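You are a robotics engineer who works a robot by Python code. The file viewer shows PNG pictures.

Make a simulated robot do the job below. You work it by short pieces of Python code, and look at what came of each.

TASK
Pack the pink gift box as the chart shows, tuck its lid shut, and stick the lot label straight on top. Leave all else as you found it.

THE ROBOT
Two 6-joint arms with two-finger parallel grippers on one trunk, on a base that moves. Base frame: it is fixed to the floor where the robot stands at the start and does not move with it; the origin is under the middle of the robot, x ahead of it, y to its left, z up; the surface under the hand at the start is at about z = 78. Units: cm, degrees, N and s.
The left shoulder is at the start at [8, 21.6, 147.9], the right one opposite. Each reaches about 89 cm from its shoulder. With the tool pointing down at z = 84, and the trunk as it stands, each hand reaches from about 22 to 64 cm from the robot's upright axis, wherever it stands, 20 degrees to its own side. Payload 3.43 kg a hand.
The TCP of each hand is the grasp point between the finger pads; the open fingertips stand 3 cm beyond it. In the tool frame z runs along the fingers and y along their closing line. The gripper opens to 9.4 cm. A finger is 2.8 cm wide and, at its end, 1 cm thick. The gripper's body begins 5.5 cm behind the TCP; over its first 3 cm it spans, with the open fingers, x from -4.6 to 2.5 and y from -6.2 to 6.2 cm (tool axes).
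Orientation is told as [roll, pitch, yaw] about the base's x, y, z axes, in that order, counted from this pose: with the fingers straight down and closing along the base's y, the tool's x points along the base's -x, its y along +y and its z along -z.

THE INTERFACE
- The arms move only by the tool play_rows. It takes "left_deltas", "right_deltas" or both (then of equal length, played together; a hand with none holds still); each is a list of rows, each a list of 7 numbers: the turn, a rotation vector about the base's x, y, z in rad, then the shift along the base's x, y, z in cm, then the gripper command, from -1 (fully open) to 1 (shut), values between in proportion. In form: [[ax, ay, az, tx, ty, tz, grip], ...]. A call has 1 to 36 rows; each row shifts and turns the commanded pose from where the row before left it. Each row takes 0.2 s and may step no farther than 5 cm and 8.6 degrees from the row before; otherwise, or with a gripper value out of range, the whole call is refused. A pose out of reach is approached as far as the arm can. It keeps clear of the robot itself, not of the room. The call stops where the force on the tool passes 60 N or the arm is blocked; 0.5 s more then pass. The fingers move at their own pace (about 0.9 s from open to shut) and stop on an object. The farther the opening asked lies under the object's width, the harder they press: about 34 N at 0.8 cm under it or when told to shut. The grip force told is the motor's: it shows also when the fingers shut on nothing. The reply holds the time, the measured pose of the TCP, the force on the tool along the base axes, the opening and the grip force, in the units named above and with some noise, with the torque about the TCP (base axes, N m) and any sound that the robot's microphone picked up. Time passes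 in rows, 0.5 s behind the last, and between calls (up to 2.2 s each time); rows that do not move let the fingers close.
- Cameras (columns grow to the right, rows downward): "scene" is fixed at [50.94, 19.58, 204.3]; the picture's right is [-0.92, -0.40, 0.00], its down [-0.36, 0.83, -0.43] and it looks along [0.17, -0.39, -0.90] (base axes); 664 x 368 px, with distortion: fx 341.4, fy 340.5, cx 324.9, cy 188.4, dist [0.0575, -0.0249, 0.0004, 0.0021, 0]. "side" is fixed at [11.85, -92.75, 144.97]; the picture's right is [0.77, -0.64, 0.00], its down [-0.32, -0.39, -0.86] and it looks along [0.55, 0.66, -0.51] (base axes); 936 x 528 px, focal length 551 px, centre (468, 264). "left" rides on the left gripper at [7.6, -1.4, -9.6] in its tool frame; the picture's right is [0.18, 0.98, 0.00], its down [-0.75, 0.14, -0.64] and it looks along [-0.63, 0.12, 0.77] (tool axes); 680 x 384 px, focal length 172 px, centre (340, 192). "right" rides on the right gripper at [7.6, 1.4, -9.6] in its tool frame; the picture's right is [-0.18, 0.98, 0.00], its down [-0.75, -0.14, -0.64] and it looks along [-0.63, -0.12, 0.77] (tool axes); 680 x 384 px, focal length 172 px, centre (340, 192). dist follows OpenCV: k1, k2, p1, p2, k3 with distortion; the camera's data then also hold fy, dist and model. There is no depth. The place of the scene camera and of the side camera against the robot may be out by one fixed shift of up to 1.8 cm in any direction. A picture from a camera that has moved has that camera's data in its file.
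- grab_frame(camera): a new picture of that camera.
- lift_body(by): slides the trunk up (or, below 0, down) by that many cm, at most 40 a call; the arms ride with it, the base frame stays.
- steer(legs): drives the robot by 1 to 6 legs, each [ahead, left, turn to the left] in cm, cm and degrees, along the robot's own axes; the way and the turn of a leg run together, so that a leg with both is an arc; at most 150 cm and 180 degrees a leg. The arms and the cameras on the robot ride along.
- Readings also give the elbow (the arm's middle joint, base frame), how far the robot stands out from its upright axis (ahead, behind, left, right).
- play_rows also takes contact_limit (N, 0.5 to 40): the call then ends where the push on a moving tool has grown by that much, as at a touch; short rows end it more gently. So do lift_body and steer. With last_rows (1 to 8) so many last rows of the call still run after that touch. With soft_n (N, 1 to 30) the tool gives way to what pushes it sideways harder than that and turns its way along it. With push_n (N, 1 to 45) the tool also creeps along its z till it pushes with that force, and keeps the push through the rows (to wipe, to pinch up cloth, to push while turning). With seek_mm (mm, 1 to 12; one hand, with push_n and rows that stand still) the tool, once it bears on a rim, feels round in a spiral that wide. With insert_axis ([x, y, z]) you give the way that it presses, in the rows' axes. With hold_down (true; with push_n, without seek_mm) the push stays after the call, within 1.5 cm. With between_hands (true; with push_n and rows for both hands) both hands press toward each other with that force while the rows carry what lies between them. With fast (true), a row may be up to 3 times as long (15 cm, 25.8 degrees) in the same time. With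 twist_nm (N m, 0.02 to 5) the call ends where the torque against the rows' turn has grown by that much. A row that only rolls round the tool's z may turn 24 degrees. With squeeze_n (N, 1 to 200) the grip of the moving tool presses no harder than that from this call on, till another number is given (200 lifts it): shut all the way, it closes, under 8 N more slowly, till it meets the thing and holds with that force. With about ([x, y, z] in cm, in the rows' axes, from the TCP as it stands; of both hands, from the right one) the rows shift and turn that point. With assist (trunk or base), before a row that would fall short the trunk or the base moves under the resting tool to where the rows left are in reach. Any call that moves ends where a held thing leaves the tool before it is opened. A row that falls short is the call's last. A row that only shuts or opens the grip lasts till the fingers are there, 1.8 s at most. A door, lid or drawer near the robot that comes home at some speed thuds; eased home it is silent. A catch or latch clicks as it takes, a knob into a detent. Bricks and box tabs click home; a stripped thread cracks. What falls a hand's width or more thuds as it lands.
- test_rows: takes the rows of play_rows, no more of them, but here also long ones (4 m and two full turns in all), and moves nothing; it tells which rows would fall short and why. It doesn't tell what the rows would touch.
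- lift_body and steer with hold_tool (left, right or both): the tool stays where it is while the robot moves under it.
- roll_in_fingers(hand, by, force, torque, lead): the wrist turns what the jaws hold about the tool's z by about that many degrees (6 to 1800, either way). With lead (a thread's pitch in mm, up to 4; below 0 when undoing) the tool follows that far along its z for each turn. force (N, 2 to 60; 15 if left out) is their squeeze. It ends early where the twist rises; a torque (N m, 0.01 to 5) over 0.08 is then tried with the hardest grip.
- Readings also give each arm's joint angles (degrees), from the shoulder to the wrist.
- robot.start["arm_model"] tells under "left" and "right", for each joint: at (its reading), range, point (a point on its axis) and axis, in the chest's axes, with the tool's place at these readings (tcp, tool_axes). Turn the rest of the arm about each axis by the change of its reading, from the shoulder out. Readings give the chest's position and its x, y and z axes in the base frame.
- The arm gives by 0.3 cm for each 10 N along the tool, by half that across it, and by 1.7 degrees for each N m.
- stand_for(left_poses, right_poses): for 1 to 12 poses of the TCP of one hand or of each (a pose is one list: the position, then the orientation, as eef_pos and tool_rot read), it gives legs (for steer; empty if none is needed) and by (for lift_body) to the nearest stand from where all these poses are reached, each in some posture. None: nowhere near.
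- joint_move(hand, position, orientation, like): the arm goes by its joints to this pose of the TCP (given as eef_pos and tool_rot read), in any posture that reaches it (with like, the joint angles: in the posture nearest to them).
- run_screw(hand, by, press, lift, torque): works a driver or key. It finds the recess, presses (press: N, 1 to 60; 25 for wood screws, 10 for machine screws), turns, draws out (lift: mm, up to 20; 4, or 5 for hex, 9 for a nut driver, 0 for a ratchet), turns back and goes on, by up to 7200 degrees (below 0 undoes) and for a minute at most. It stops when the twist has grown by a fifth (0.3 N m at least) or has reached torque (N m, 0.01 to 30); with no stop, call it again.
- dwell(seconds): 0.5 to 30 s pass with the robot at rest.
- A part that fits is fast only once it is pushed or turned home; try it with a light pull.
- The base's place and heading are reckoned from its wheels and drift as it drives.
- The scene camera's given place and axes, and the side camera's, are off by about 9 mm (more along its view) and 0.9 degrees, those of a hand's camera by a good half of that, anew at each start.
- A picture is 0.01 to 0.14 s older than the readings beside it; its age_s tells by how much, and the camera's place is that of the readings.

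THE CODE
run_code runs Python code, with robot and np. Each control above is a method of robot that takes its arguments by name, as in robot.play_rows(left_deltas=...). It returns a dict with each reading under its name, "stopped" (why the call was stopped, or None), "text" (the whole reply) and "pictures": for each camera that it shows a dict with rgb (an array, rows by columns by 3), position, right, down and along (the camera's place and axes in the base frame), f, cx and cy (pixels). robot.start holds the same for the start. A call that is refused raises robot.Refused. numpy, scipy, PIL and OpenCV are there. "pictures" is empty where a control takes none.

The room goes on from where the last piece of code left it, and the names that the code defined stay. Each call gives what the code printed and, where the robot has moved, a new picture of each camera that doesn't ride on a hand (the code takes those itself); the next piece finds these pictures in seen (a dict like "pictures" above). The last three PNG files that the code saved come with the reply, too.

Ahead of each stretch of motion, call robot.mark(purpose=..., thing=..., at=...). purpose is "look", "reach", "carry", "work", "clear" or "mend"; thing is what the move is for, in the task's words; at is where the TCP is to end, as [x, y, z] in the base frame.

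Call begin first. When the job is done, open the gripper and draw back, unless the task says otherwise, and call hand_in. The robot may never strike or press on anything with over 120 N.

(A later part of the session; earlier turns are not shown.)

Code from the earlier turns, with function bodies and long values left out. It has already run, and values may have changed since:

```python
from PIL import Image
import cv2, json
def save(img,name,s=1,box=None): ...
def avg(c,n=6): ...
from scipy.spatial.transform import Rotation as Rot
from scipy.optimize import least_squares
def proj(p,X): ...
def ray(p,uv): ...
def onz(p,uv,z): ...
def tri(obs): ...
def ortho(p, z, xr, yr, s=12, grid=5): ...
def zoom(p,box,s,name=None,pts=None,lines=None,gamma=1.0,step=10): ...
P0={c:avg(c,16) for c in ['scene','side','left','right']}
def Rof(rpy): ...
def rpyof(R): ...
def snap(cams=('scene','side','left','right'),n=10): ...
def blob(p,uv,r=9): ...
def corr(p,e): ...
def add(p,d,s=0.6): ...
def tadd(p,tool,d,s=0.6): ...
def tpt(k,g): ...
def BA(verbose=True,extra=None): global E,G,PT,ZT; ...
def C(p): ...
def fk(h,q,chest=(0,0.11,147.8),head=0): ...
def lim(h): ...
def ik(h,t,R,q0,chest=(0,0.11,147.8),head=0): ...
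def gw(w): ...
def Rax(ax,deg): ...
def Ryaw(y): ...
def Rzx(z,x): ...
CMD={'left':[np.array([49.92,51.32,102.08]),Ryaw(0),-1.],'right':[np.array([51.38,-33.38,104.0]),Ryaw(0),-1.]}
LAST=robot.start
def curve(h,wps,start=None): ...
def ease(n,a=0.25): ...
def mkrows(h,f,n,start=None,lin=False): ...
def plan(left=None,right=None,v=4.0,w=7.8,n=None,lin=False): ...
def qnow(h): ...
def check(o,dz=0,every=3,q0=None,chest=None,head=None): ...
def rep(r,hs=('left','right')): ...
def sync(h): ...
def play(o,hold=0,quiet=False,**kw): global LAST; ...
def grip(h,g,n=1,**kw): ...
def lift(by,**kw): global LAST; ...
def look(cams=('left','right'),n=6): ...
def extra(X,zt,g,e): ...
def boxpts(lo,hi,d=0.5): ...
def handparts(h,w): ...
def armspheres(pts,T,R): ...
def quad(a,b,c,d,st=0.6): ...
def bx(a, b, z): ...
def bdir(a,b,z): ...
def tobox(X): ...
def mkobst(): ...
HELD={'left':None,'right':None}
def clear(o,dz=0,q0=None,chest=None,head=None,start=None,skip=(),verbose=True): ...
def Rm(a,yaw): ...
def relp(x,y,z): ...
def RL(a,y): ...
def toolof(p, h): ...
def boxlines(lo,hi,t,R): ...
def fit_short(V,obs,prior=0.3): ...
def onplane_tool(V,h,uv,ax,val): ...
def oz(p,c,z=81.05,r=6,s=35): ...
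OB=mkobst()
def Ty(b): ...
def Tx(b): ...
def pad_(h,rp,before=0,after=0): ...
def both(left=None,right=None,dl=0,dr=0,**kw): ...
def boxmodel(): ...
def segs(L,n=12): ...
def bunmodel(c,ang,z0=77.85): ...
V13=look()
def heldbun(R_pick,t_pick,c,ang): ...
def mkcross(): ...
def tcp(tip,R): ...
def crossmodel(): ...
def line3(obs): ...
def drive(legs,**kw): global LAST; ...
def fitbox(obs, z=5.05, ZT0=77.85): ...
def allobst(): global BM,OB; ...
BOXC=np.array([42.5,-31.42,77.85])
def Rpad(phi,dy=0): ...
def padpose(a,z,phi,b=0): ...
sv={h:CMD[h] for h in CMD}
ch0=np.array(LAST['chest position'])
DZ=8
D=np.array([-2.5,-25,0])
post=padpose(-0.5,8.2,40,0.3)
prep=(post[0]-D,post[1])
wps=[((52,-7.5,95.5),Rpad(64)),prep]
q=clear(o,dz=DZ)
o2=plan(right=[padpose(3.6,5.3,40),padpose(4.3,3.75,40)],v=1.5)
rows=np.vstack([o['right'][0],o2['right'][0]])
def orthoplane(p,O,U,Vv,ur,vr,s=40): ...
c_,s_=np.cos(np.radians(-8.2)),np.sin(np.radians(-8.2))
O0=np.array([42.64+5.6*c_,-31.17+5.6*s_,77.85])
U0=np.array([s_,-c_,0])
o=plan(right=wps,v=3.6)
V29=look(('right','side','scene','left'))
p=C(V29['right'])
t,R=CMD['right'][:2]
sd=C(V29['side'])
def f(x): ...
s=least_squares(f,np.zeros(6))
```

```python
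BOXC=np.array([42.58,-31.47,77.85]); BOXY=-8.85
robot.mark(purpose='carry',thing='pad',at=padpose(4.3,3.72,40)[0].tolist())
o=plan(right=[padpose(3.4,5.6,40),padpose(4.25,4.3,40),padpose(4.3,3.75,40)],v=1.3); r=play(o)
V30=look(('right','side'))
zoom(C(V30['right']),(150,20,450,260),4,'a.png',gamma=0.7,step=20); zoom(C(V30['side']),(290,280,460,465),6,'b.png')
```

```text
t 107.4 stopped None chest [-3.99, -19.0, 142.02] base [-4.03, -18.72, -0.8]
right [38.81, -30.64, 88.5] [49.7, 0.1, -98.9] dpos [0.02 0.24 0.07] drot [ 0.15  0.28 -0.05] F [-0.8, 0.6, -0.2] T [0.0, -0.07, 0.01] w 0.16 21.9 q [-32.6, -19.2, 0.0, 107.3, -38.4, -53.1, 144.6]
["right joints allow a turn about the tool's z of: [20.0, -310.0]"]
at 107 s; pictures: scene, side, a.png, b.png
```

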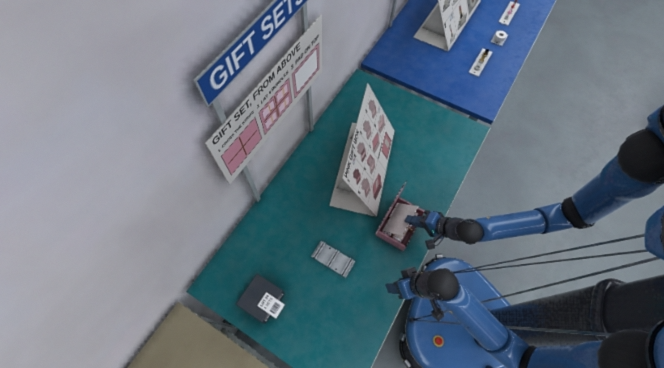

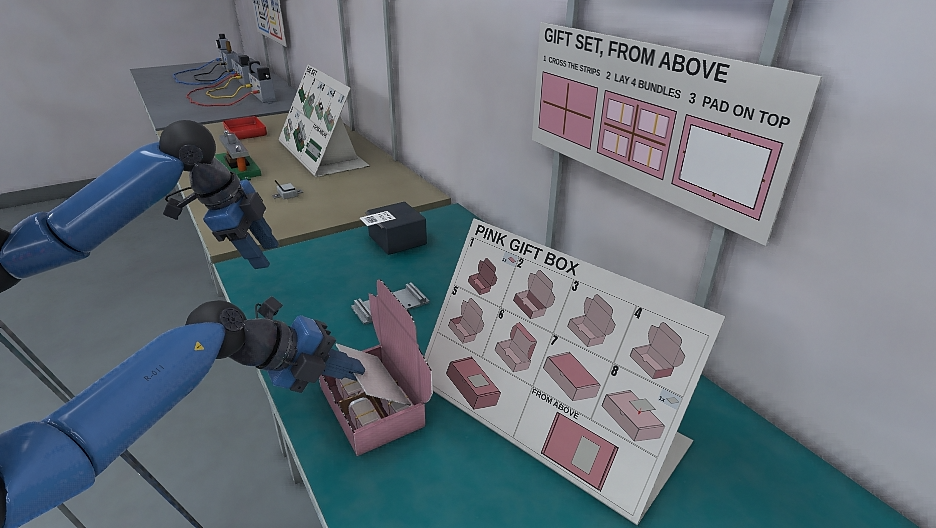

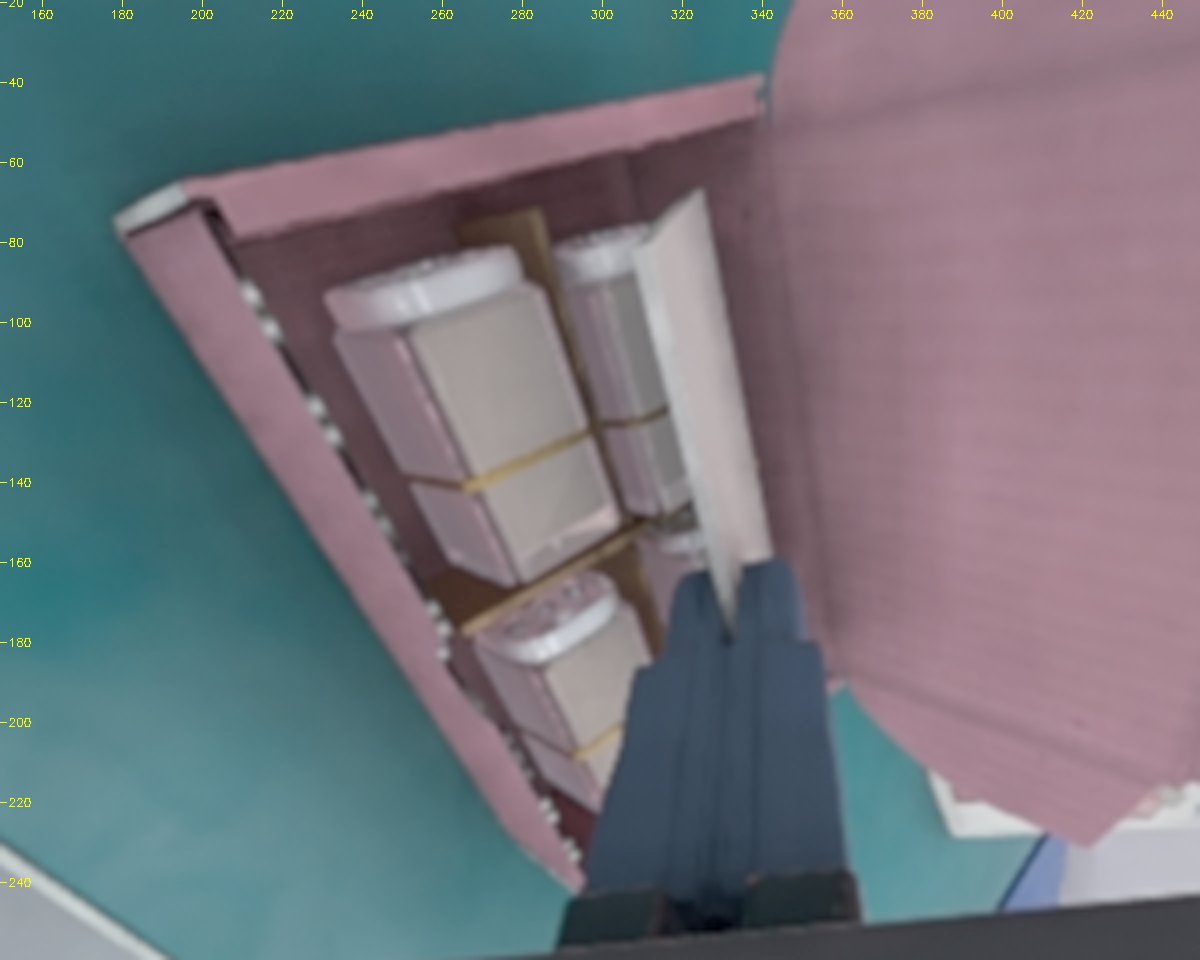

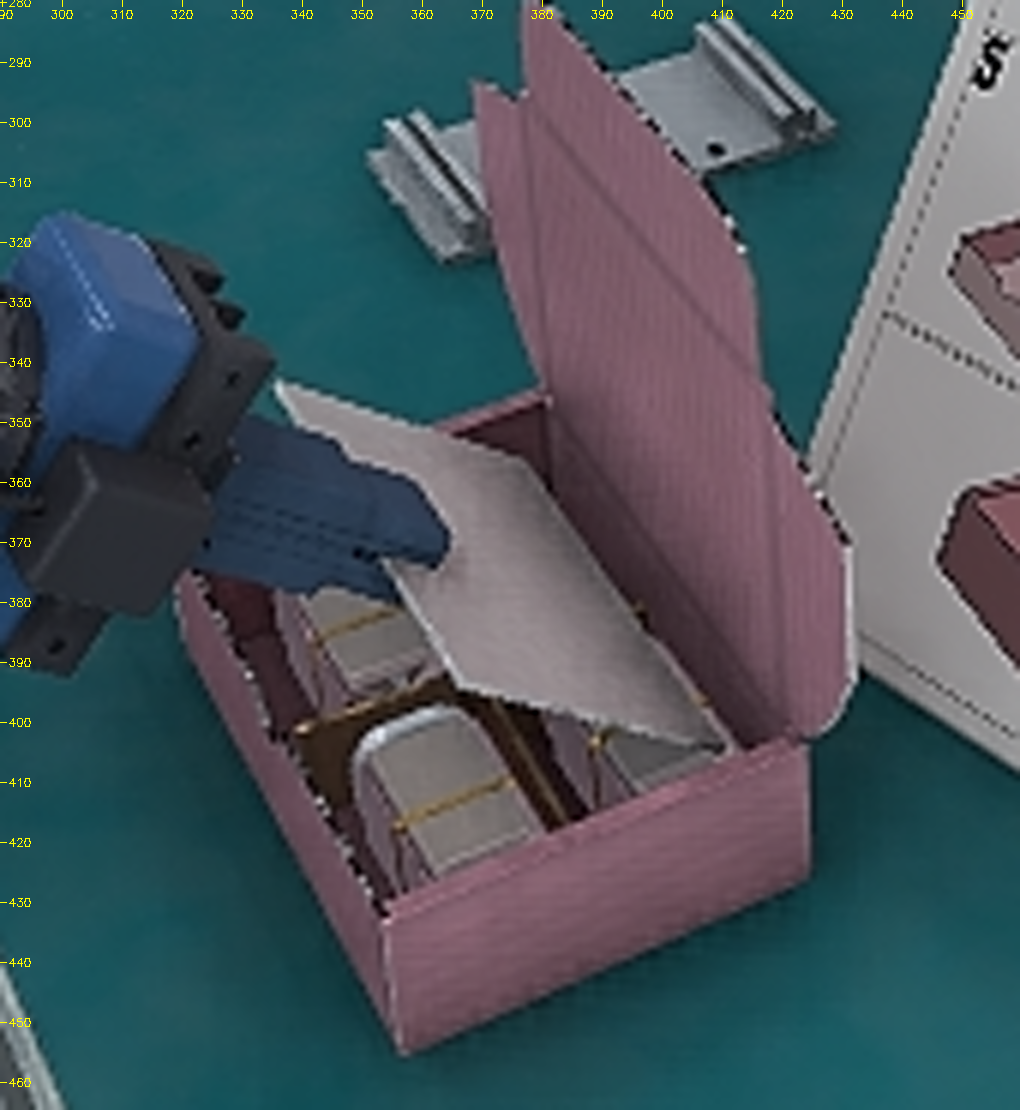

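```python
p=C(V30['right'])
x=fitbox([(p,(-5.72,8.45,5.05),(195,64.5)),(p,(5.68,8.45,5.05),(340,38)),(p,(-5.72,8.45,0),(177.5,73.5)),(p,(-5.6,7.87,5.05),(207.5,79.5)),(p,(5.6,7.87,5.05),(339.5,48.5)),(p,(5.68,-8.45,5.05),(358,192.5))])
t,R=toolof(V30['right'],'right'); print([tobox(t+R@np.array(c)) for c in [(6.71,0,10.62),(-6.74,0,10.62)]])
sd=C(V30['side']); off=np.array([42.58-42.44,-31.47+31.15,0])
for uv in [(377,356),(411.5,404.5)]: print(tobox(onz(sd,uv,77.85+3.85)+off))
```

```text
[ 42.51 -31.51  -9.24] [ 0.8  0.4 -0.3  1.5 -0.1  1.1 -1.7 -1.7  0.8 -0.1  2.5 -1. ]
[array([4.32, 6.76, 3.74]), array([ 4.3 , -6.69,  3.7 ])]
[4.44 6.98 3.85]
[ 4.49 -6.6   3.85]
at 107 s; pictures: none, as the robot has not moved
```

```python
c0,R0p=CMD['right'][0].copy(),CMD['right'][1]
end=c0-R0p[:,2]*4.0+[0,0,-0.8]
robot.mark(purpose='clear',thing='pad',at=end.tolist())
r=grip('right',gw(1.6),quiet=True)
HELD['right']=None
r=play(plan(right=[(c0-R0p[:,2]*1.8+[0,0,-0.6],R0p,gw(2.0)),(end,R0p,gw(2.4))],v=1.4))
V31=look(('right','side','scene'))
zoom(C(V31['right']),(150,20,450,260),4,'a.png',gamma=0.7,step=20); zoom(C(V31['side']),(290,280,460,465),6,'b.png'); save(ortho(C(V31['scene']),81.7,(30,55),(-45,-18),30),'c.png')
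```

```text
t 109.9 stopped None chest [-3.98, -19.01, 142.02] base [-4.03, -18.72, -0.8]
right [35.63, -30.43, 90.17] [49.9, 0.0, -98.8] dpos [-0.13 -0.02 -0.03] drot [0.02 0.1  0.05] F [-0.1, -0.2, -0.1] T [0.02, -0.02, 0.0] w 2.73 0.1 q [-38.4, -23.3, 0.0, 113.2, -40.9, -58.2, 148.6]
["right joints allow a turn about the tool's z of: [20.0, -320.0]"]
at 110 s; pictures: scene, side, a.png, b.png, c.png
```

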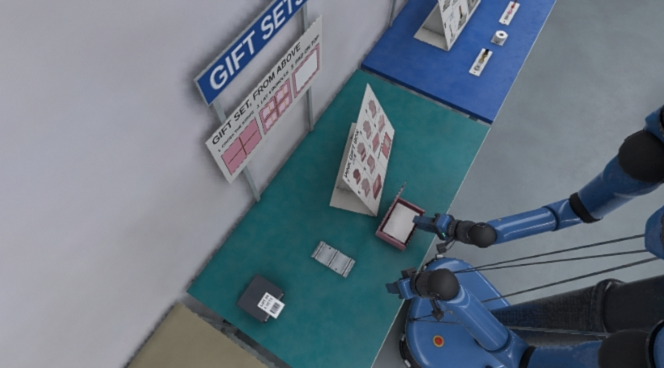

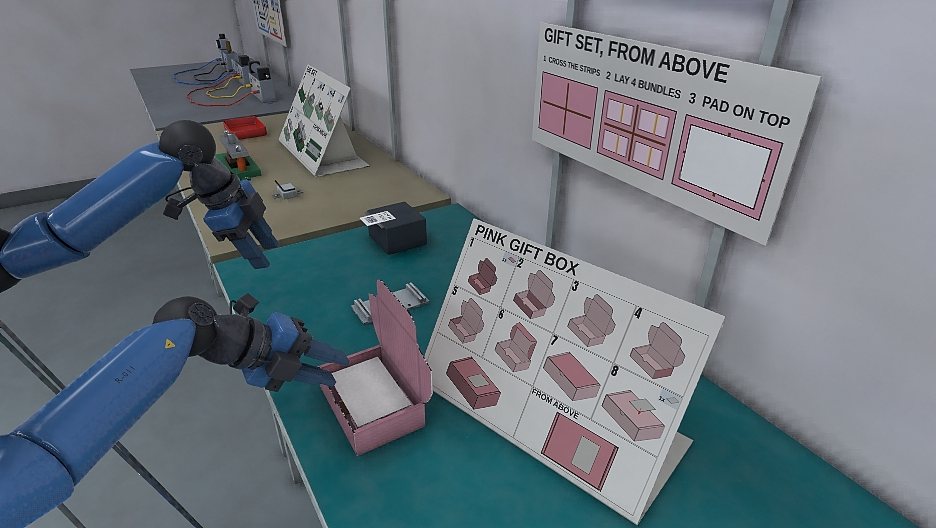

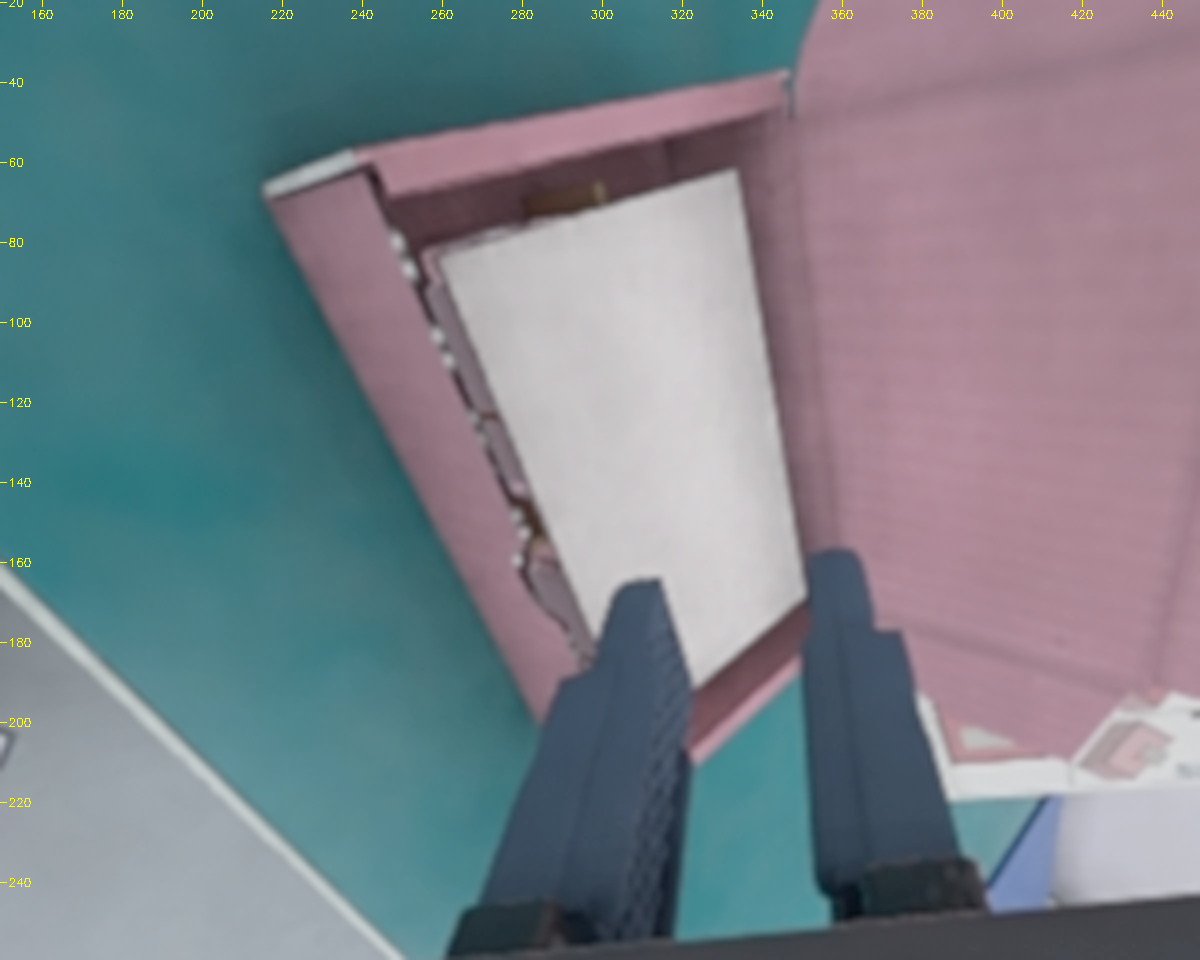

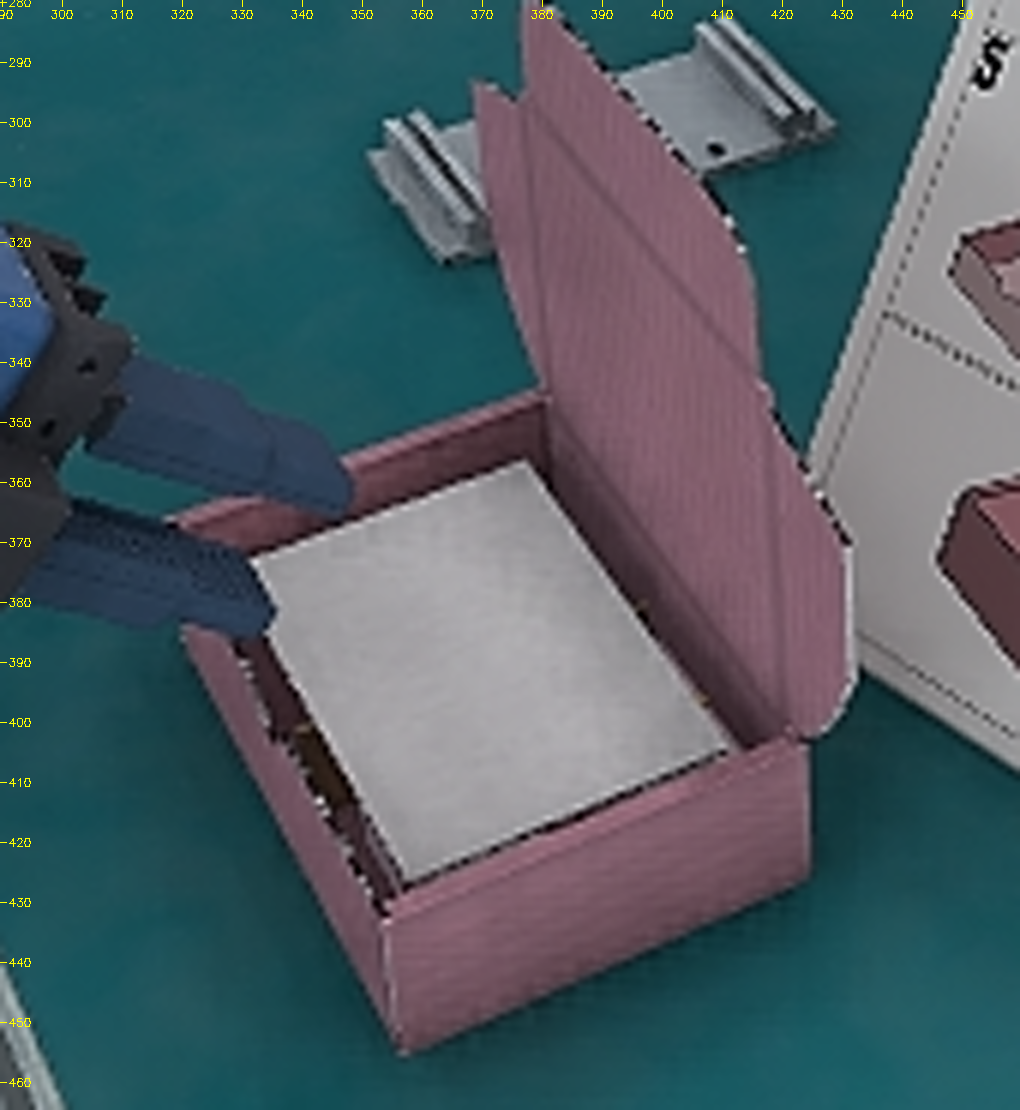

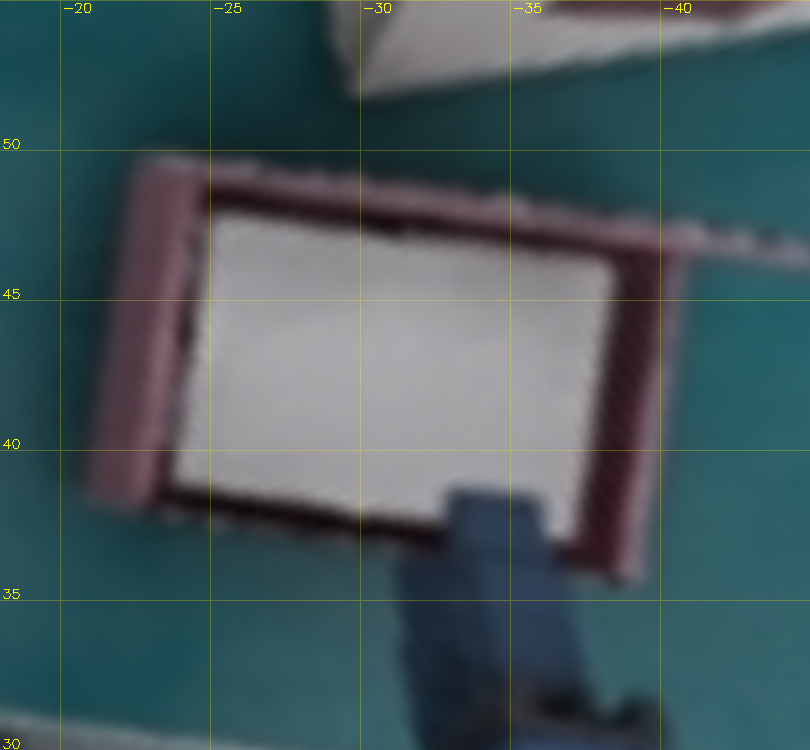

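```python
BOXC=np.array([42.55,-31.49,77.85]); BOXY=-8.95
LID=dict(al=90.,L=0.,R=0.,T=0.)
def lidframe(al):
    u=bdir(-np.cos(np.radians(al)),0,np.sin(np.radians(al))); n=bdir(-np.sin(np.radians(al)),0,-np.cos(np.radians(al)))  # along the lid, and its inner normal
    return bx(5.65,0,5.0),u,n,bdir(0,1,0)
FL=np.array([(0,0.2),(0.8,0.45),(1.5,1.0),(2.5,2.3),(3.2,3.5),(4,5),(4,9.3),(0,10.9)])
TK=np.array([(7.1,0),(7.1,2.8),(6.7,3.7),(5.8,4.3),(-5.8,4.3),(-6.7,3.7),(-7.1,2.8),(-7.1,0)])
def lidpolys(al,L,R,T):
    H,u,n,w=lidframe(al); P_={'panel':[H+7.52*w,H+7.52*w+11.2*u,H-7.52*w+11.2*u,H-7.52*w]}
    for s,th,k in((1,L,'L'),(-1,R,'R')):
        d=s*w*np.cos(np.radians(th))+n*np.sin(np.radians(th)); P_[k]=[H+s*7.52*w+r*d+h*u for r,h in FL]
    d=u*np.cos(np.radians(T))+n*np.sin(np.radians(T)); P_['T']=[H+11.2*u+b*w+r*d for b,r in TK]
    return P_
def polyfill(P_):
    c=np.mean(P_,0); return np.vstack([quad(c,P_[i],P_[(i+1)%len(P_)],c+1e-3,0.3) for i in range(len(P_))])
def lidlines(**k):
    k={**LID,**k}; return [(P_[i],P_[(i+1)%len(P_)]) for P_ in lidpolys(**k).values() for i in range(len(P_))]
def setobst(skip=()):
    global OB
    OB=mkobst(); OB.pop('pad'); OB.pop('lid'); OB['rack']=boxpts((53.5,-13,78),(68.5,-4,79.6))
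    for k,P_ in lidpolys(**LID).items():
        if k not in skip: OB['lid'+k]=polyfill(P_)
setobst()
def flappose(s,th,back=0,r=2.9,z=12.2,tau=25):
    d=bdir(-np.sin(np.radians(th)),s*np.cos(np.radians(th)),0); up=np.array([0,0,1.]); c,sn=np.cos(np.radians(tau)),np.sin(np.radians(tau))
    R=Rzx(-d*sn-up*c,d*c-up*sn); return bx(5.65,s*7.52,z)+r*d-R[:,2]*(3+back),R
def mixR(A,B,f): return Rot.from_rotvec(Rot.from_matrix(B@A.T).as_rotvec()*f).as_matrix()@A
pr=flappose(-1,0,4.2); pl=flappose(1,0,5.0)
Rmid=Rax(bdir(0,1,0),-30)@Ryaw(-10)
o=both(right=[((36,-35,95),Rax(bdir(0,1,0),-42)@Ryaw(-60)),((39.5,-42,98.5),Rax([1,0,0],10)@Rmid),((43.5,-46,99),Rax([1,0,0],20)@Rax(bdir(0,1,0),-10)@Ryaw(50)),(*pr,gw(2.6))],
       left=[((45,-12,100),Rax([1,0,0],-14)@Rax(bdir(0,1,0),-9)@Ryaw(-78),gw(3)),(*pl,gw(2.6))])
q=clear(o); print(robot.test_rows(left_deltas=o['left'][0].tolist(),right_deltas=o['right'][0].tolist())['text'])
sv={h:CMD[h] for h in CMD}
for h in o: CMD[h]=list(o[h][1][-1])
o2=plan(right=[(*flappose(-1,0),gw(2.0))]); q2=clear(o2,q0=q)
CMD['right']=[*flappose(-1,0),1.0]
o3=plan(right=[flappose(-1,t) for t in range(10,131,10)]); clear(o3,q0=q2,skip=['lidR']); 
CMD.update(sv)
```

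```text
34 rows {'left/-dq': (-2.4, 25), 'left/fing/lidpanel': (4.1, 33), 'left/fing/lidL': (2.9, 33), 'left/fing/lidT': (4.5, 33), 'right/-dq': (-12.8, 11), 'right/jointmargin': (1.8, 27), 'right/fing/walls': (3.9, 0), 'right/fing/lidpanel': (3.7, 33), 'right/fing/lidR': (2.2, 33), 'right/fing/lidT': (4.1, 33)} {'left': [-14.0, 23.0, 84.0, 26.0, -103.0, -77.0], 'right': [17.0, 14.0, 97.0, 27.0, -112.0, -90.0]}
every row is in reach
2 rows {'left/-dq': (-0.0, 0), 'right/-dq': (-3.4, 1), 'right/fing/lidpanel': (2.9, 1), 'right/fing/lidR': (1.0, 1), 'right/fing/lidT': (3.3, 1), 'right/body/lidT': (3.7, 1)} {'right': [15.0, 12.0, 92.0, 26.0, -105.0, -90.0]}
22 rows {'left/-dq': (-0.0, 0), 'right/-dq': (-10.2, 13), 'right/fing/lidpanel': (1.0, 21), 'right/fing/lidT': (1.5, 21), 'right/body/lidT': (1.5, 21)} {'right': [-18.0, 2.0, 104.0, -23.0, -95.0, 61.0]}
at 110 s; pictures: scene, side
```

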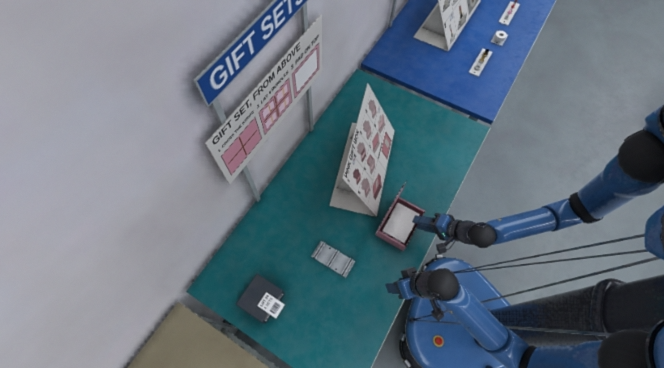

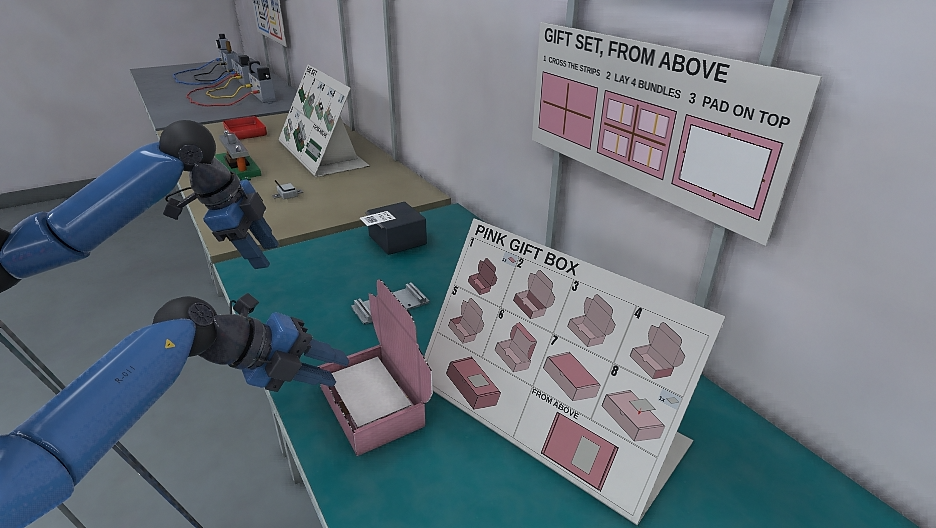

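```python
import inspect
print(LID, BOXC, BOXY)
print(CMD)
V32=look(['scene','side','left','right'],4)
zoom(V32['side'],(290,280,460,465),5,'a.png')
zoom(V32['scene'],(330,120,520,270),5,'b.png')
```

```text
{'al': 90.0, 'L': 0.0, 'R': 0.0, 'T': 0.0} [ 42.55 -31.49  77.85] -8.95
{'left': [array([38.03, -4.61, 99.08]), array([[-0.66,  0.67,  0.34],
       [ 0.71,  0.7 , -0.01],
       [-0.25,  0.24, -0.94]]), 0.14893617021276595], 'right': [array([ 35.76, -30.41,  90.2 ]), array([[ 0.15,  0.64,  0.76],
       [ 0.99, -0.1 , -0.12],
       [ 0.  ,  0.77, -0.64]]), 0.4893617021276596]}
at 110 s; pictures: a.png, b.png
```

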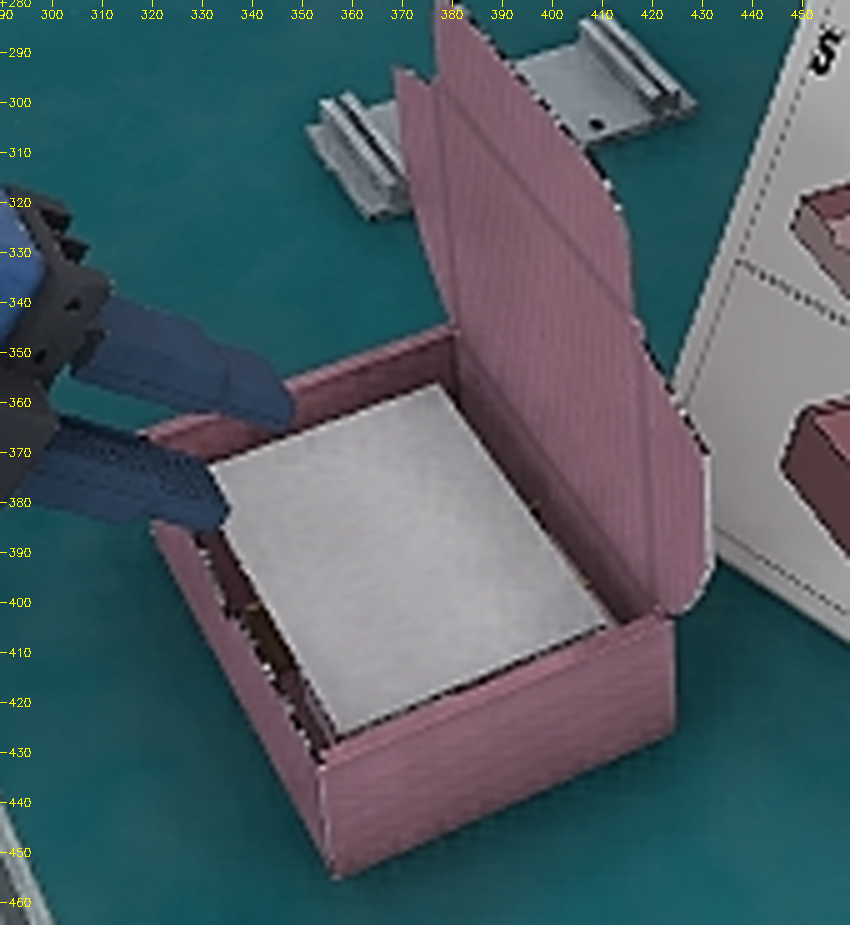

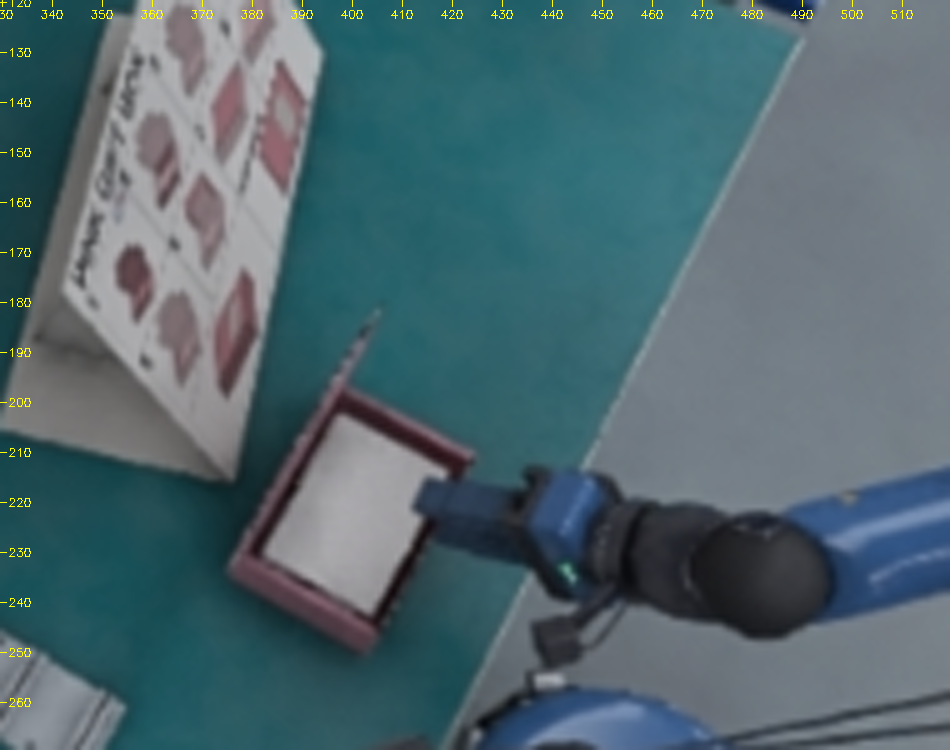

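```python
p=V32['side']
Image.fromarray(p['rgb']).save('a.png')
zoom(p,(420,170,760,528),3,'b.png',step=20)
clear(o)
print(pr,pl)
print(rep(LAST))
```

```text
34 rows {'left/-dq': (-2.4, 25), 'left/fing/lidpanel': (4.1, 33), 'left/fing/lidL': (2.9, 33), 'left/fing/lidT': (4.5, 33), 'right/-dq': (-12.8, 11), 'right/jointmargin': (1.8, 27), 'right/fing/walls': (3.9, 0), 'right/fing/lidpanel': (3.7, 33), 'right/fing/lidR': (2.2, 33), 'right/fing/lidT': (4.1, 33)} {'left': [-14.0, 23.0, 84.0, 26.0, -103.0, -77.0], 'right': [17.0, 14.0, 97.0, 27.0, -112.0, -90.0]}
(array([ 46.04, -45.67,  96.58]), array([[-0.14, -0.99,  0.07],
       [-0.9 ,  0.16,  0.42],
       [-0.42,  0.  , -0.91]])) (array([ 50.28, -18.74,  97.3 ]), array([[ 0.14,  0.99, -0.07],
       [ 0.9 , -0.16, -0.42],
       [-0.42,  0.  , -0.91]]))
t 109.9 stopped None chest [-3.98, -19.01, 142.02] base [-4.03, -18.72, -0.8]
left [38.05, -4.65, 99.1] [14.5, -14.1, -47.4] dpos [ 0.02 -0.04  0.02] drot [0.12 0.03 0.02] F [-0.8, -0.3, 0.0] T [0.0, -0.05, -0.02] w 4.01 0.1 q [-13.8, -8.7, 0.0, 128.7, -4.8, -100.4, -32.6]
right [35.63, -30.43, 90.17] [49.9, 0.0, -98.8] dpos [-0.13 -0.02 -0.03] drot [0.02 0.1  0.05] F [-0.1, -0.2, -0.1] T [0.02, -0.02, 0.0] w 2.73 0.1 q [-38.4, -23.3, 0.0, 113.2, -40.9, -58.2, 148.6]
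["right joints allow a turn about the tool's z of: [20.0, -320.0]"]
None
at 110 s; pictures: a.png, b.png
```

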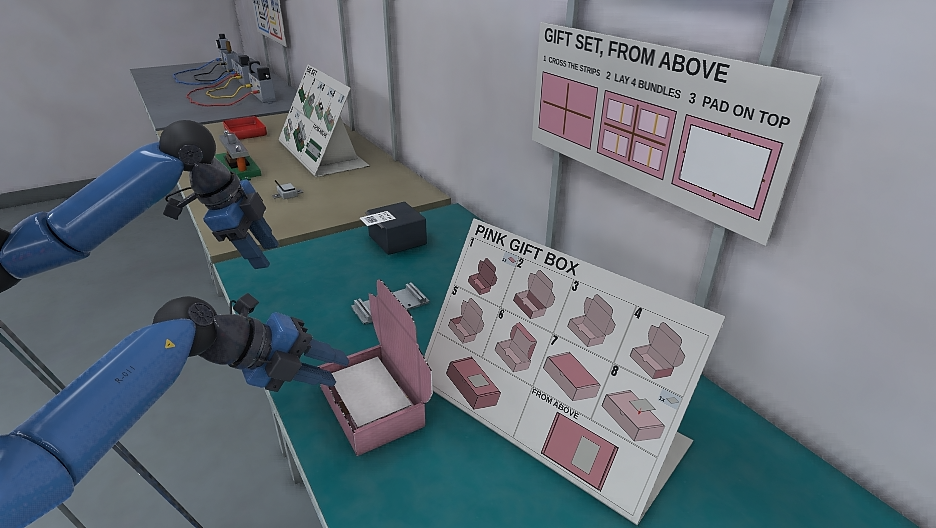

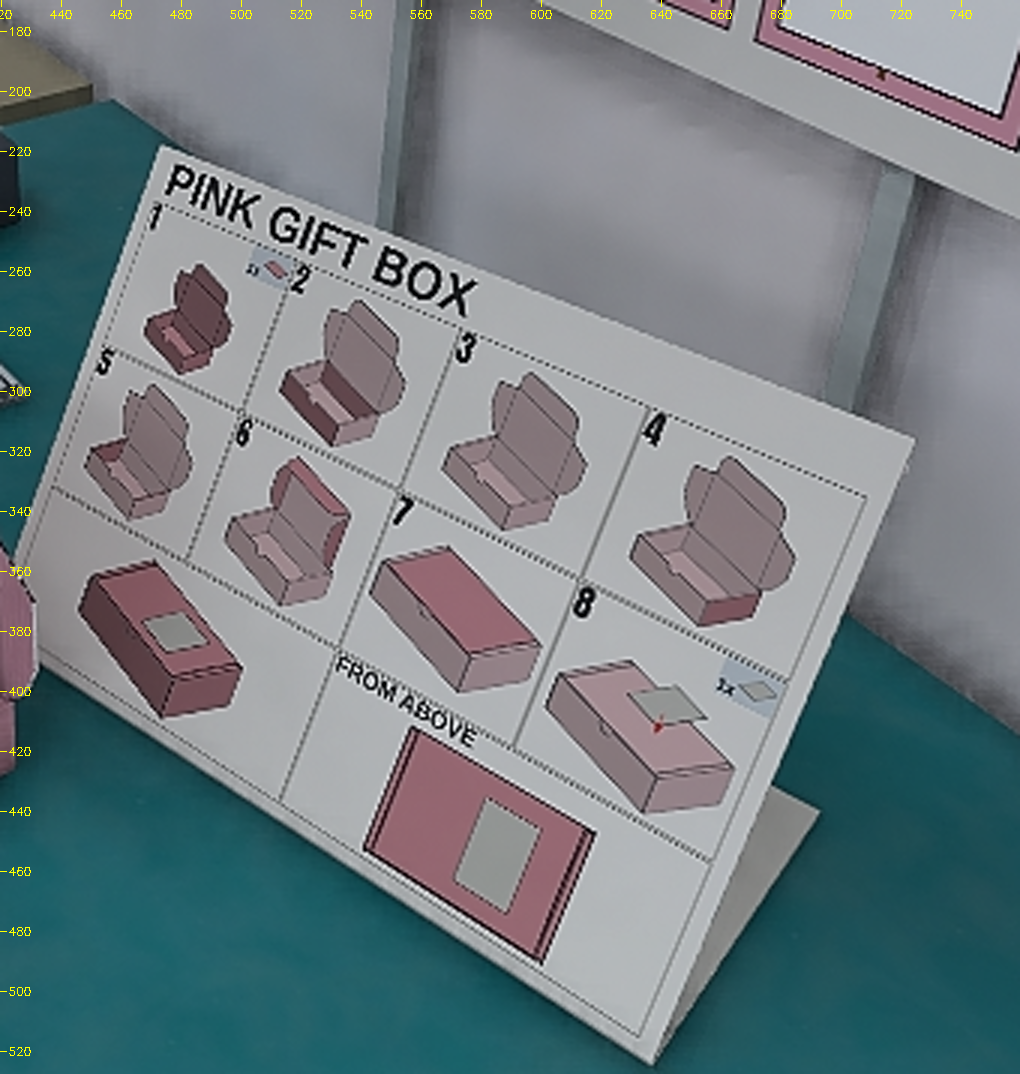

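```python
robot.mark(purpose="reach",thing="side flaps of the lid",at=[float(x) for x in pr[0]])
r=play(o)
V33=look(['scene','side','left','right'],4)
ll=lidlines()
zoom(V33['side'],(330,230,480,430),5,'a.png',lines=ll)
zoom(V33['right'],(180,40,500,330),3,'b.png',lines=ll,step=20)
zoom(V33['left'],(180,40,500,330),3,'c.png',lines=ll,step=20)
```

```text
t 117.3 stopped None chest [-3.97, -19.02, 142.02] base [-4.03, -18.72, -0.8]
left [50.25, -18.93, 97.3] [0.0, -24.7, -99.2] dpos [-0.03 -0.19 -0.  ] drot [ 0.3  -0.05 -0.25] F [-0.4, -0.1, -0.4] T [-0.03, -0.03, 0.02] w 2.66 0.0 q [-14.4, 23.1, 0.0, 84.0, 25.3, -103.1, -77.2]
right [46.03, -45.49, 96.52] [0.0, -24.9, 81.2] dpos [-0.01  0.18 -0.06] drot [-0.1   0.02  0.15] F [0.3, -0.6, 0.0] T [-0.02, 0.01, 0.0] w 2.52 0.0 q [17.4, 13.5, 0.0, 96.8, 26.8, -112.1, -89.5]
["left joints allow a turn about the tool's z of: [90.0, -250.0]", "right joints allow a turn about the tool's z of: [260.0, -80.0]"]
at 117 s; pictures: scene, side, a.png, b.png, c.png
```

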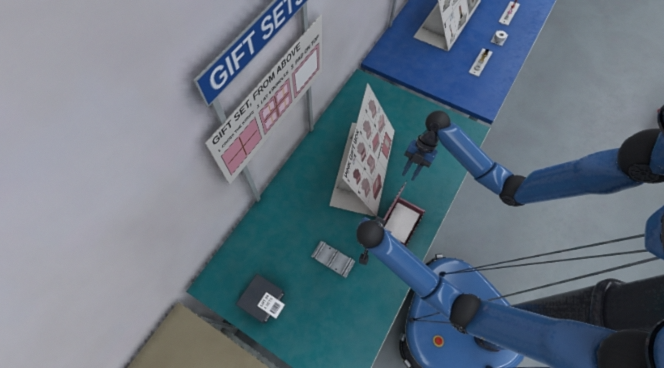

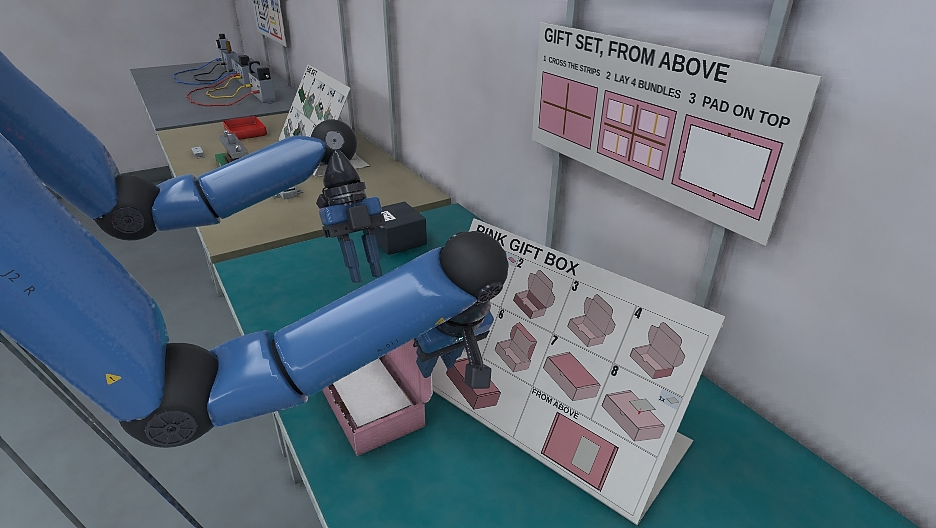

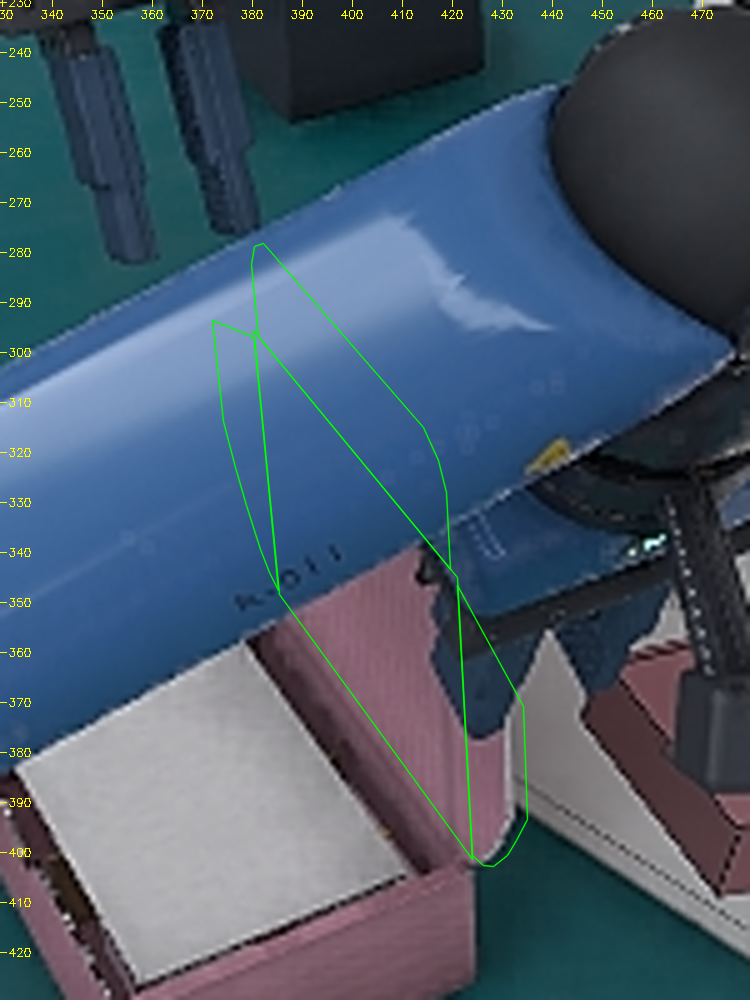

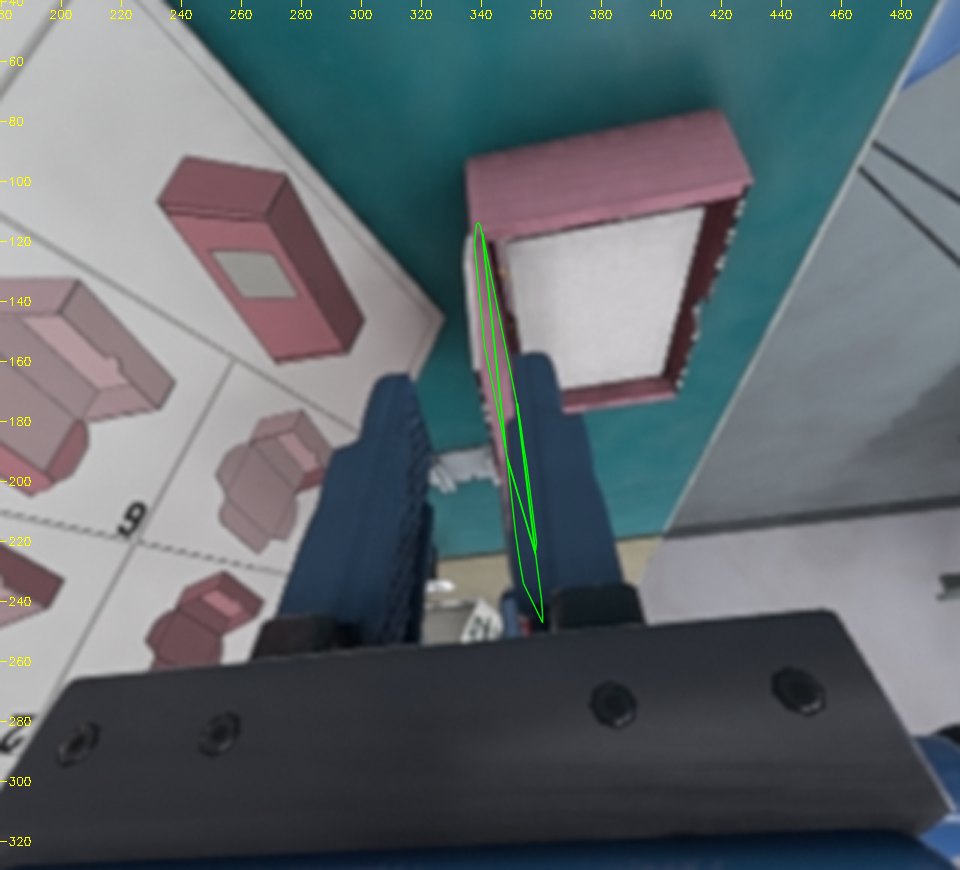

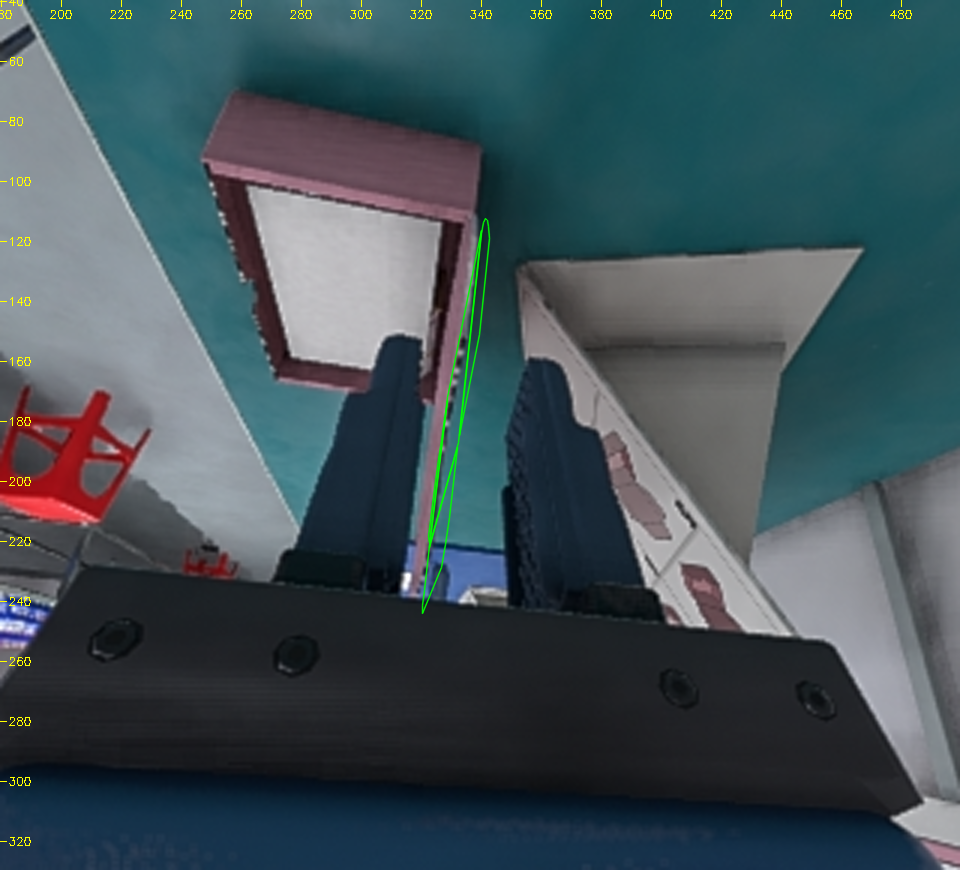

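```python
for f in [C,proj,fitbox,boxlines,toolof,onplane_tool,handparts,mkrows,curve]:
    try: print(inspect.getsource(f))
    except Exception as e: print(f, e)
ll=lidlines()+boxlines()
zoom(C(V33['right']),(300,60,450,250),6,'b.png',lines=ll,step=10)
zoom(C(V33['left']),(230,60,380,250),6,'c.png',lines=ll,step=10)
```

```text
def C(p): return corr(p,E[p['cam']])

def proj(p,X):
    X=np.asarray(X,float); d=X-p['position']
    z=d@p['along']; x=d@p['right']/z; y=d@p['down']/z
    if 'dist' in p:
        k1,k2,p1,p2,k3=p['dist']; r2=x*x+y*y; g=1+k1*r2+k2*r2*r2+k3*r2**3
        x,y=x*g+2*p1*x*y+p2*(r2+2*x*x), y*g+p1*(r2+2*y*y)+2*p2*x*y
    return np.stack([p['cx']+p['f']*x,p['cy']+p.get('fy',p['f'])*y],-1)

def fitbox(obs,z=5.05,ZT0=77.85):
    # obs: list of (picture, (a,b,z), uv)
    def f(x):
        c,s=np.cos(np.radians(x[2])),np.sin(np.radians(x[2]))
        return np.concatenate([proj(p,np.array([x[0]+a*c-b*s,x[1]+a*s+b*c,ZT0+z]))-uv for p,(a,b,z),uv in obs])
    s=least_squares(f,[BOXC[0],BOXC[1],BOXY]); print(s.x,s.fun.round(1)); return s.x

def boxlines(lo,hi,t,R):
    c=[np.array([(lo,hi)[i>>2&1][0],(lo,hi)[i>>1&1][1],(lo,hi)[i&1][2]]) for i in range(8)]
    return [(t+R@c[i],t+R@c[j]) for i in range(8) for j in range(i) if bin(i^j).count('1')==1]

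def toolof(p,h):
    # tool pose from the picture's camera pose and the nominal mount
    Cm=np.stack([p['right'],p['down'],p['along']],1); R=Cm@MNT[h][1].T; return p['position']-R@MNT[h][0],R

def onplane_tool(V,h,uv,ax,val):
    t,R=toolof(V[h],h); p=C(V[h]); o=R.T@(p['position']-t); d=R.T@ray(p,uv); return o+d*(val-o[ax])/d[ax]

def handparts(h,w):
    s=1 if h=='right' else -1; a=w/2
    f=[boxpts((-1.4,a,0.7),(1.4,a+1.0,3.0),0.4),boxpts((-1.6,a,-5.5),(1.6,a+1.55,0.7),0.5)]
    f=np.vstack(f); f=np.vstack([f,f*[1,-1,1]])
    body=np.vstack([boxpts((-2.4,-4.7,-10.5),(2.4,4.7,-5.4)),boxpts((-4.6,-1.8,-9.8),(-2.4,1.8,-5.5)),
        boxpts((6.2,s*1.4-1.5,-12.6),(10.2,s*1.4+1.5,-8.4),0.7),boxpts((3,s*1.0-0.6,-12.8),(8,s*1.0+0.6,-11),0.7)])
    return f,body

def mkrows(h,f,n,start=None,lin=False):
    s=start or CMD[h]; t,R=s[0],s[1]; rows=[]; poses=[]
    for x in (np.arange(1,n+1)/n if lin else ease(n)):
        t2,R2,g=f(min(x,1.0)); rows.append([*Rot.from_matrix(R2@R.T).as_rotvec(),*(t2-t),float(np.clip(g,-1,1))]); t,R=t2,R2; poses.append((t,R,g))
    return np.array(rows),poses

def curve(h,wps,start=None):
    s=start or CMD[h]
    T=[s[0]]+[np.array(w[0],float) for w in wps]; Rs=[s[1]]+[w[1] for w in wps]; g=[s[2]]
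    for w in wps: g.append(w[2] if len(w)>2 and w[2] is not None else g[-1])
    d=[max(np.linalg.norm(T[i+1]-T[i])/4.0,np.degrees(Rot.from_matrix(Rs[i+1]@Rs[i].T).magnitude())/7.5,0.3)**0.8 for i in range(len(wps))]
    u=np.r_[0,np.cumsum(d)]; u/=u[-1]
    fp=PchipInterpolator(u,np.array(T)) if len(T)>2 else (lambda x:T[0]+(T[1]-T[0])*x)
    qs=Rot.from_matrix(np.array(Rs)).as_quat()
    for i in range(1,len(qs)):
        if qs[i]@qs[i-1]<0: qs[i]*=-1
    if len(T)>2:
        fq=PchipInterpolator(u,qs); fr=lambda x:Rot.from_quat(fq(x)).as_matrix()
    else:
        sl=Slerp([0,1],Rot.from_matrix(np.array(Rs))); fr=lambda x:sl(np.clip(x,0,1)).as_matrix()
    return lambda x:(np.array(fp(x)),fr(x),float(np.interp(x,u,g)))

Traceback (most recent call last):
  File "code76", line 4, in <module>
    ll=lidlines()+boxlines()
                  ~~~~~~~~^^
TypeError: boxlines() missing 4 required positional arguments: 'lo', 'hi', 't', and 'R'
at 117 s; pictures: none, as the robot has not moved
```

```python
ll=lidlines()+boxmodel()
zoom(C(V33['right']),(300,60,450,250),6,'b.png',lines=ll,step=10)
zoom(C(V33['left']),(230,60,380,250),6,'c.png',lines=ll,step=10)
```

```text
at 117 s; pictures: b.png, c.png
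```

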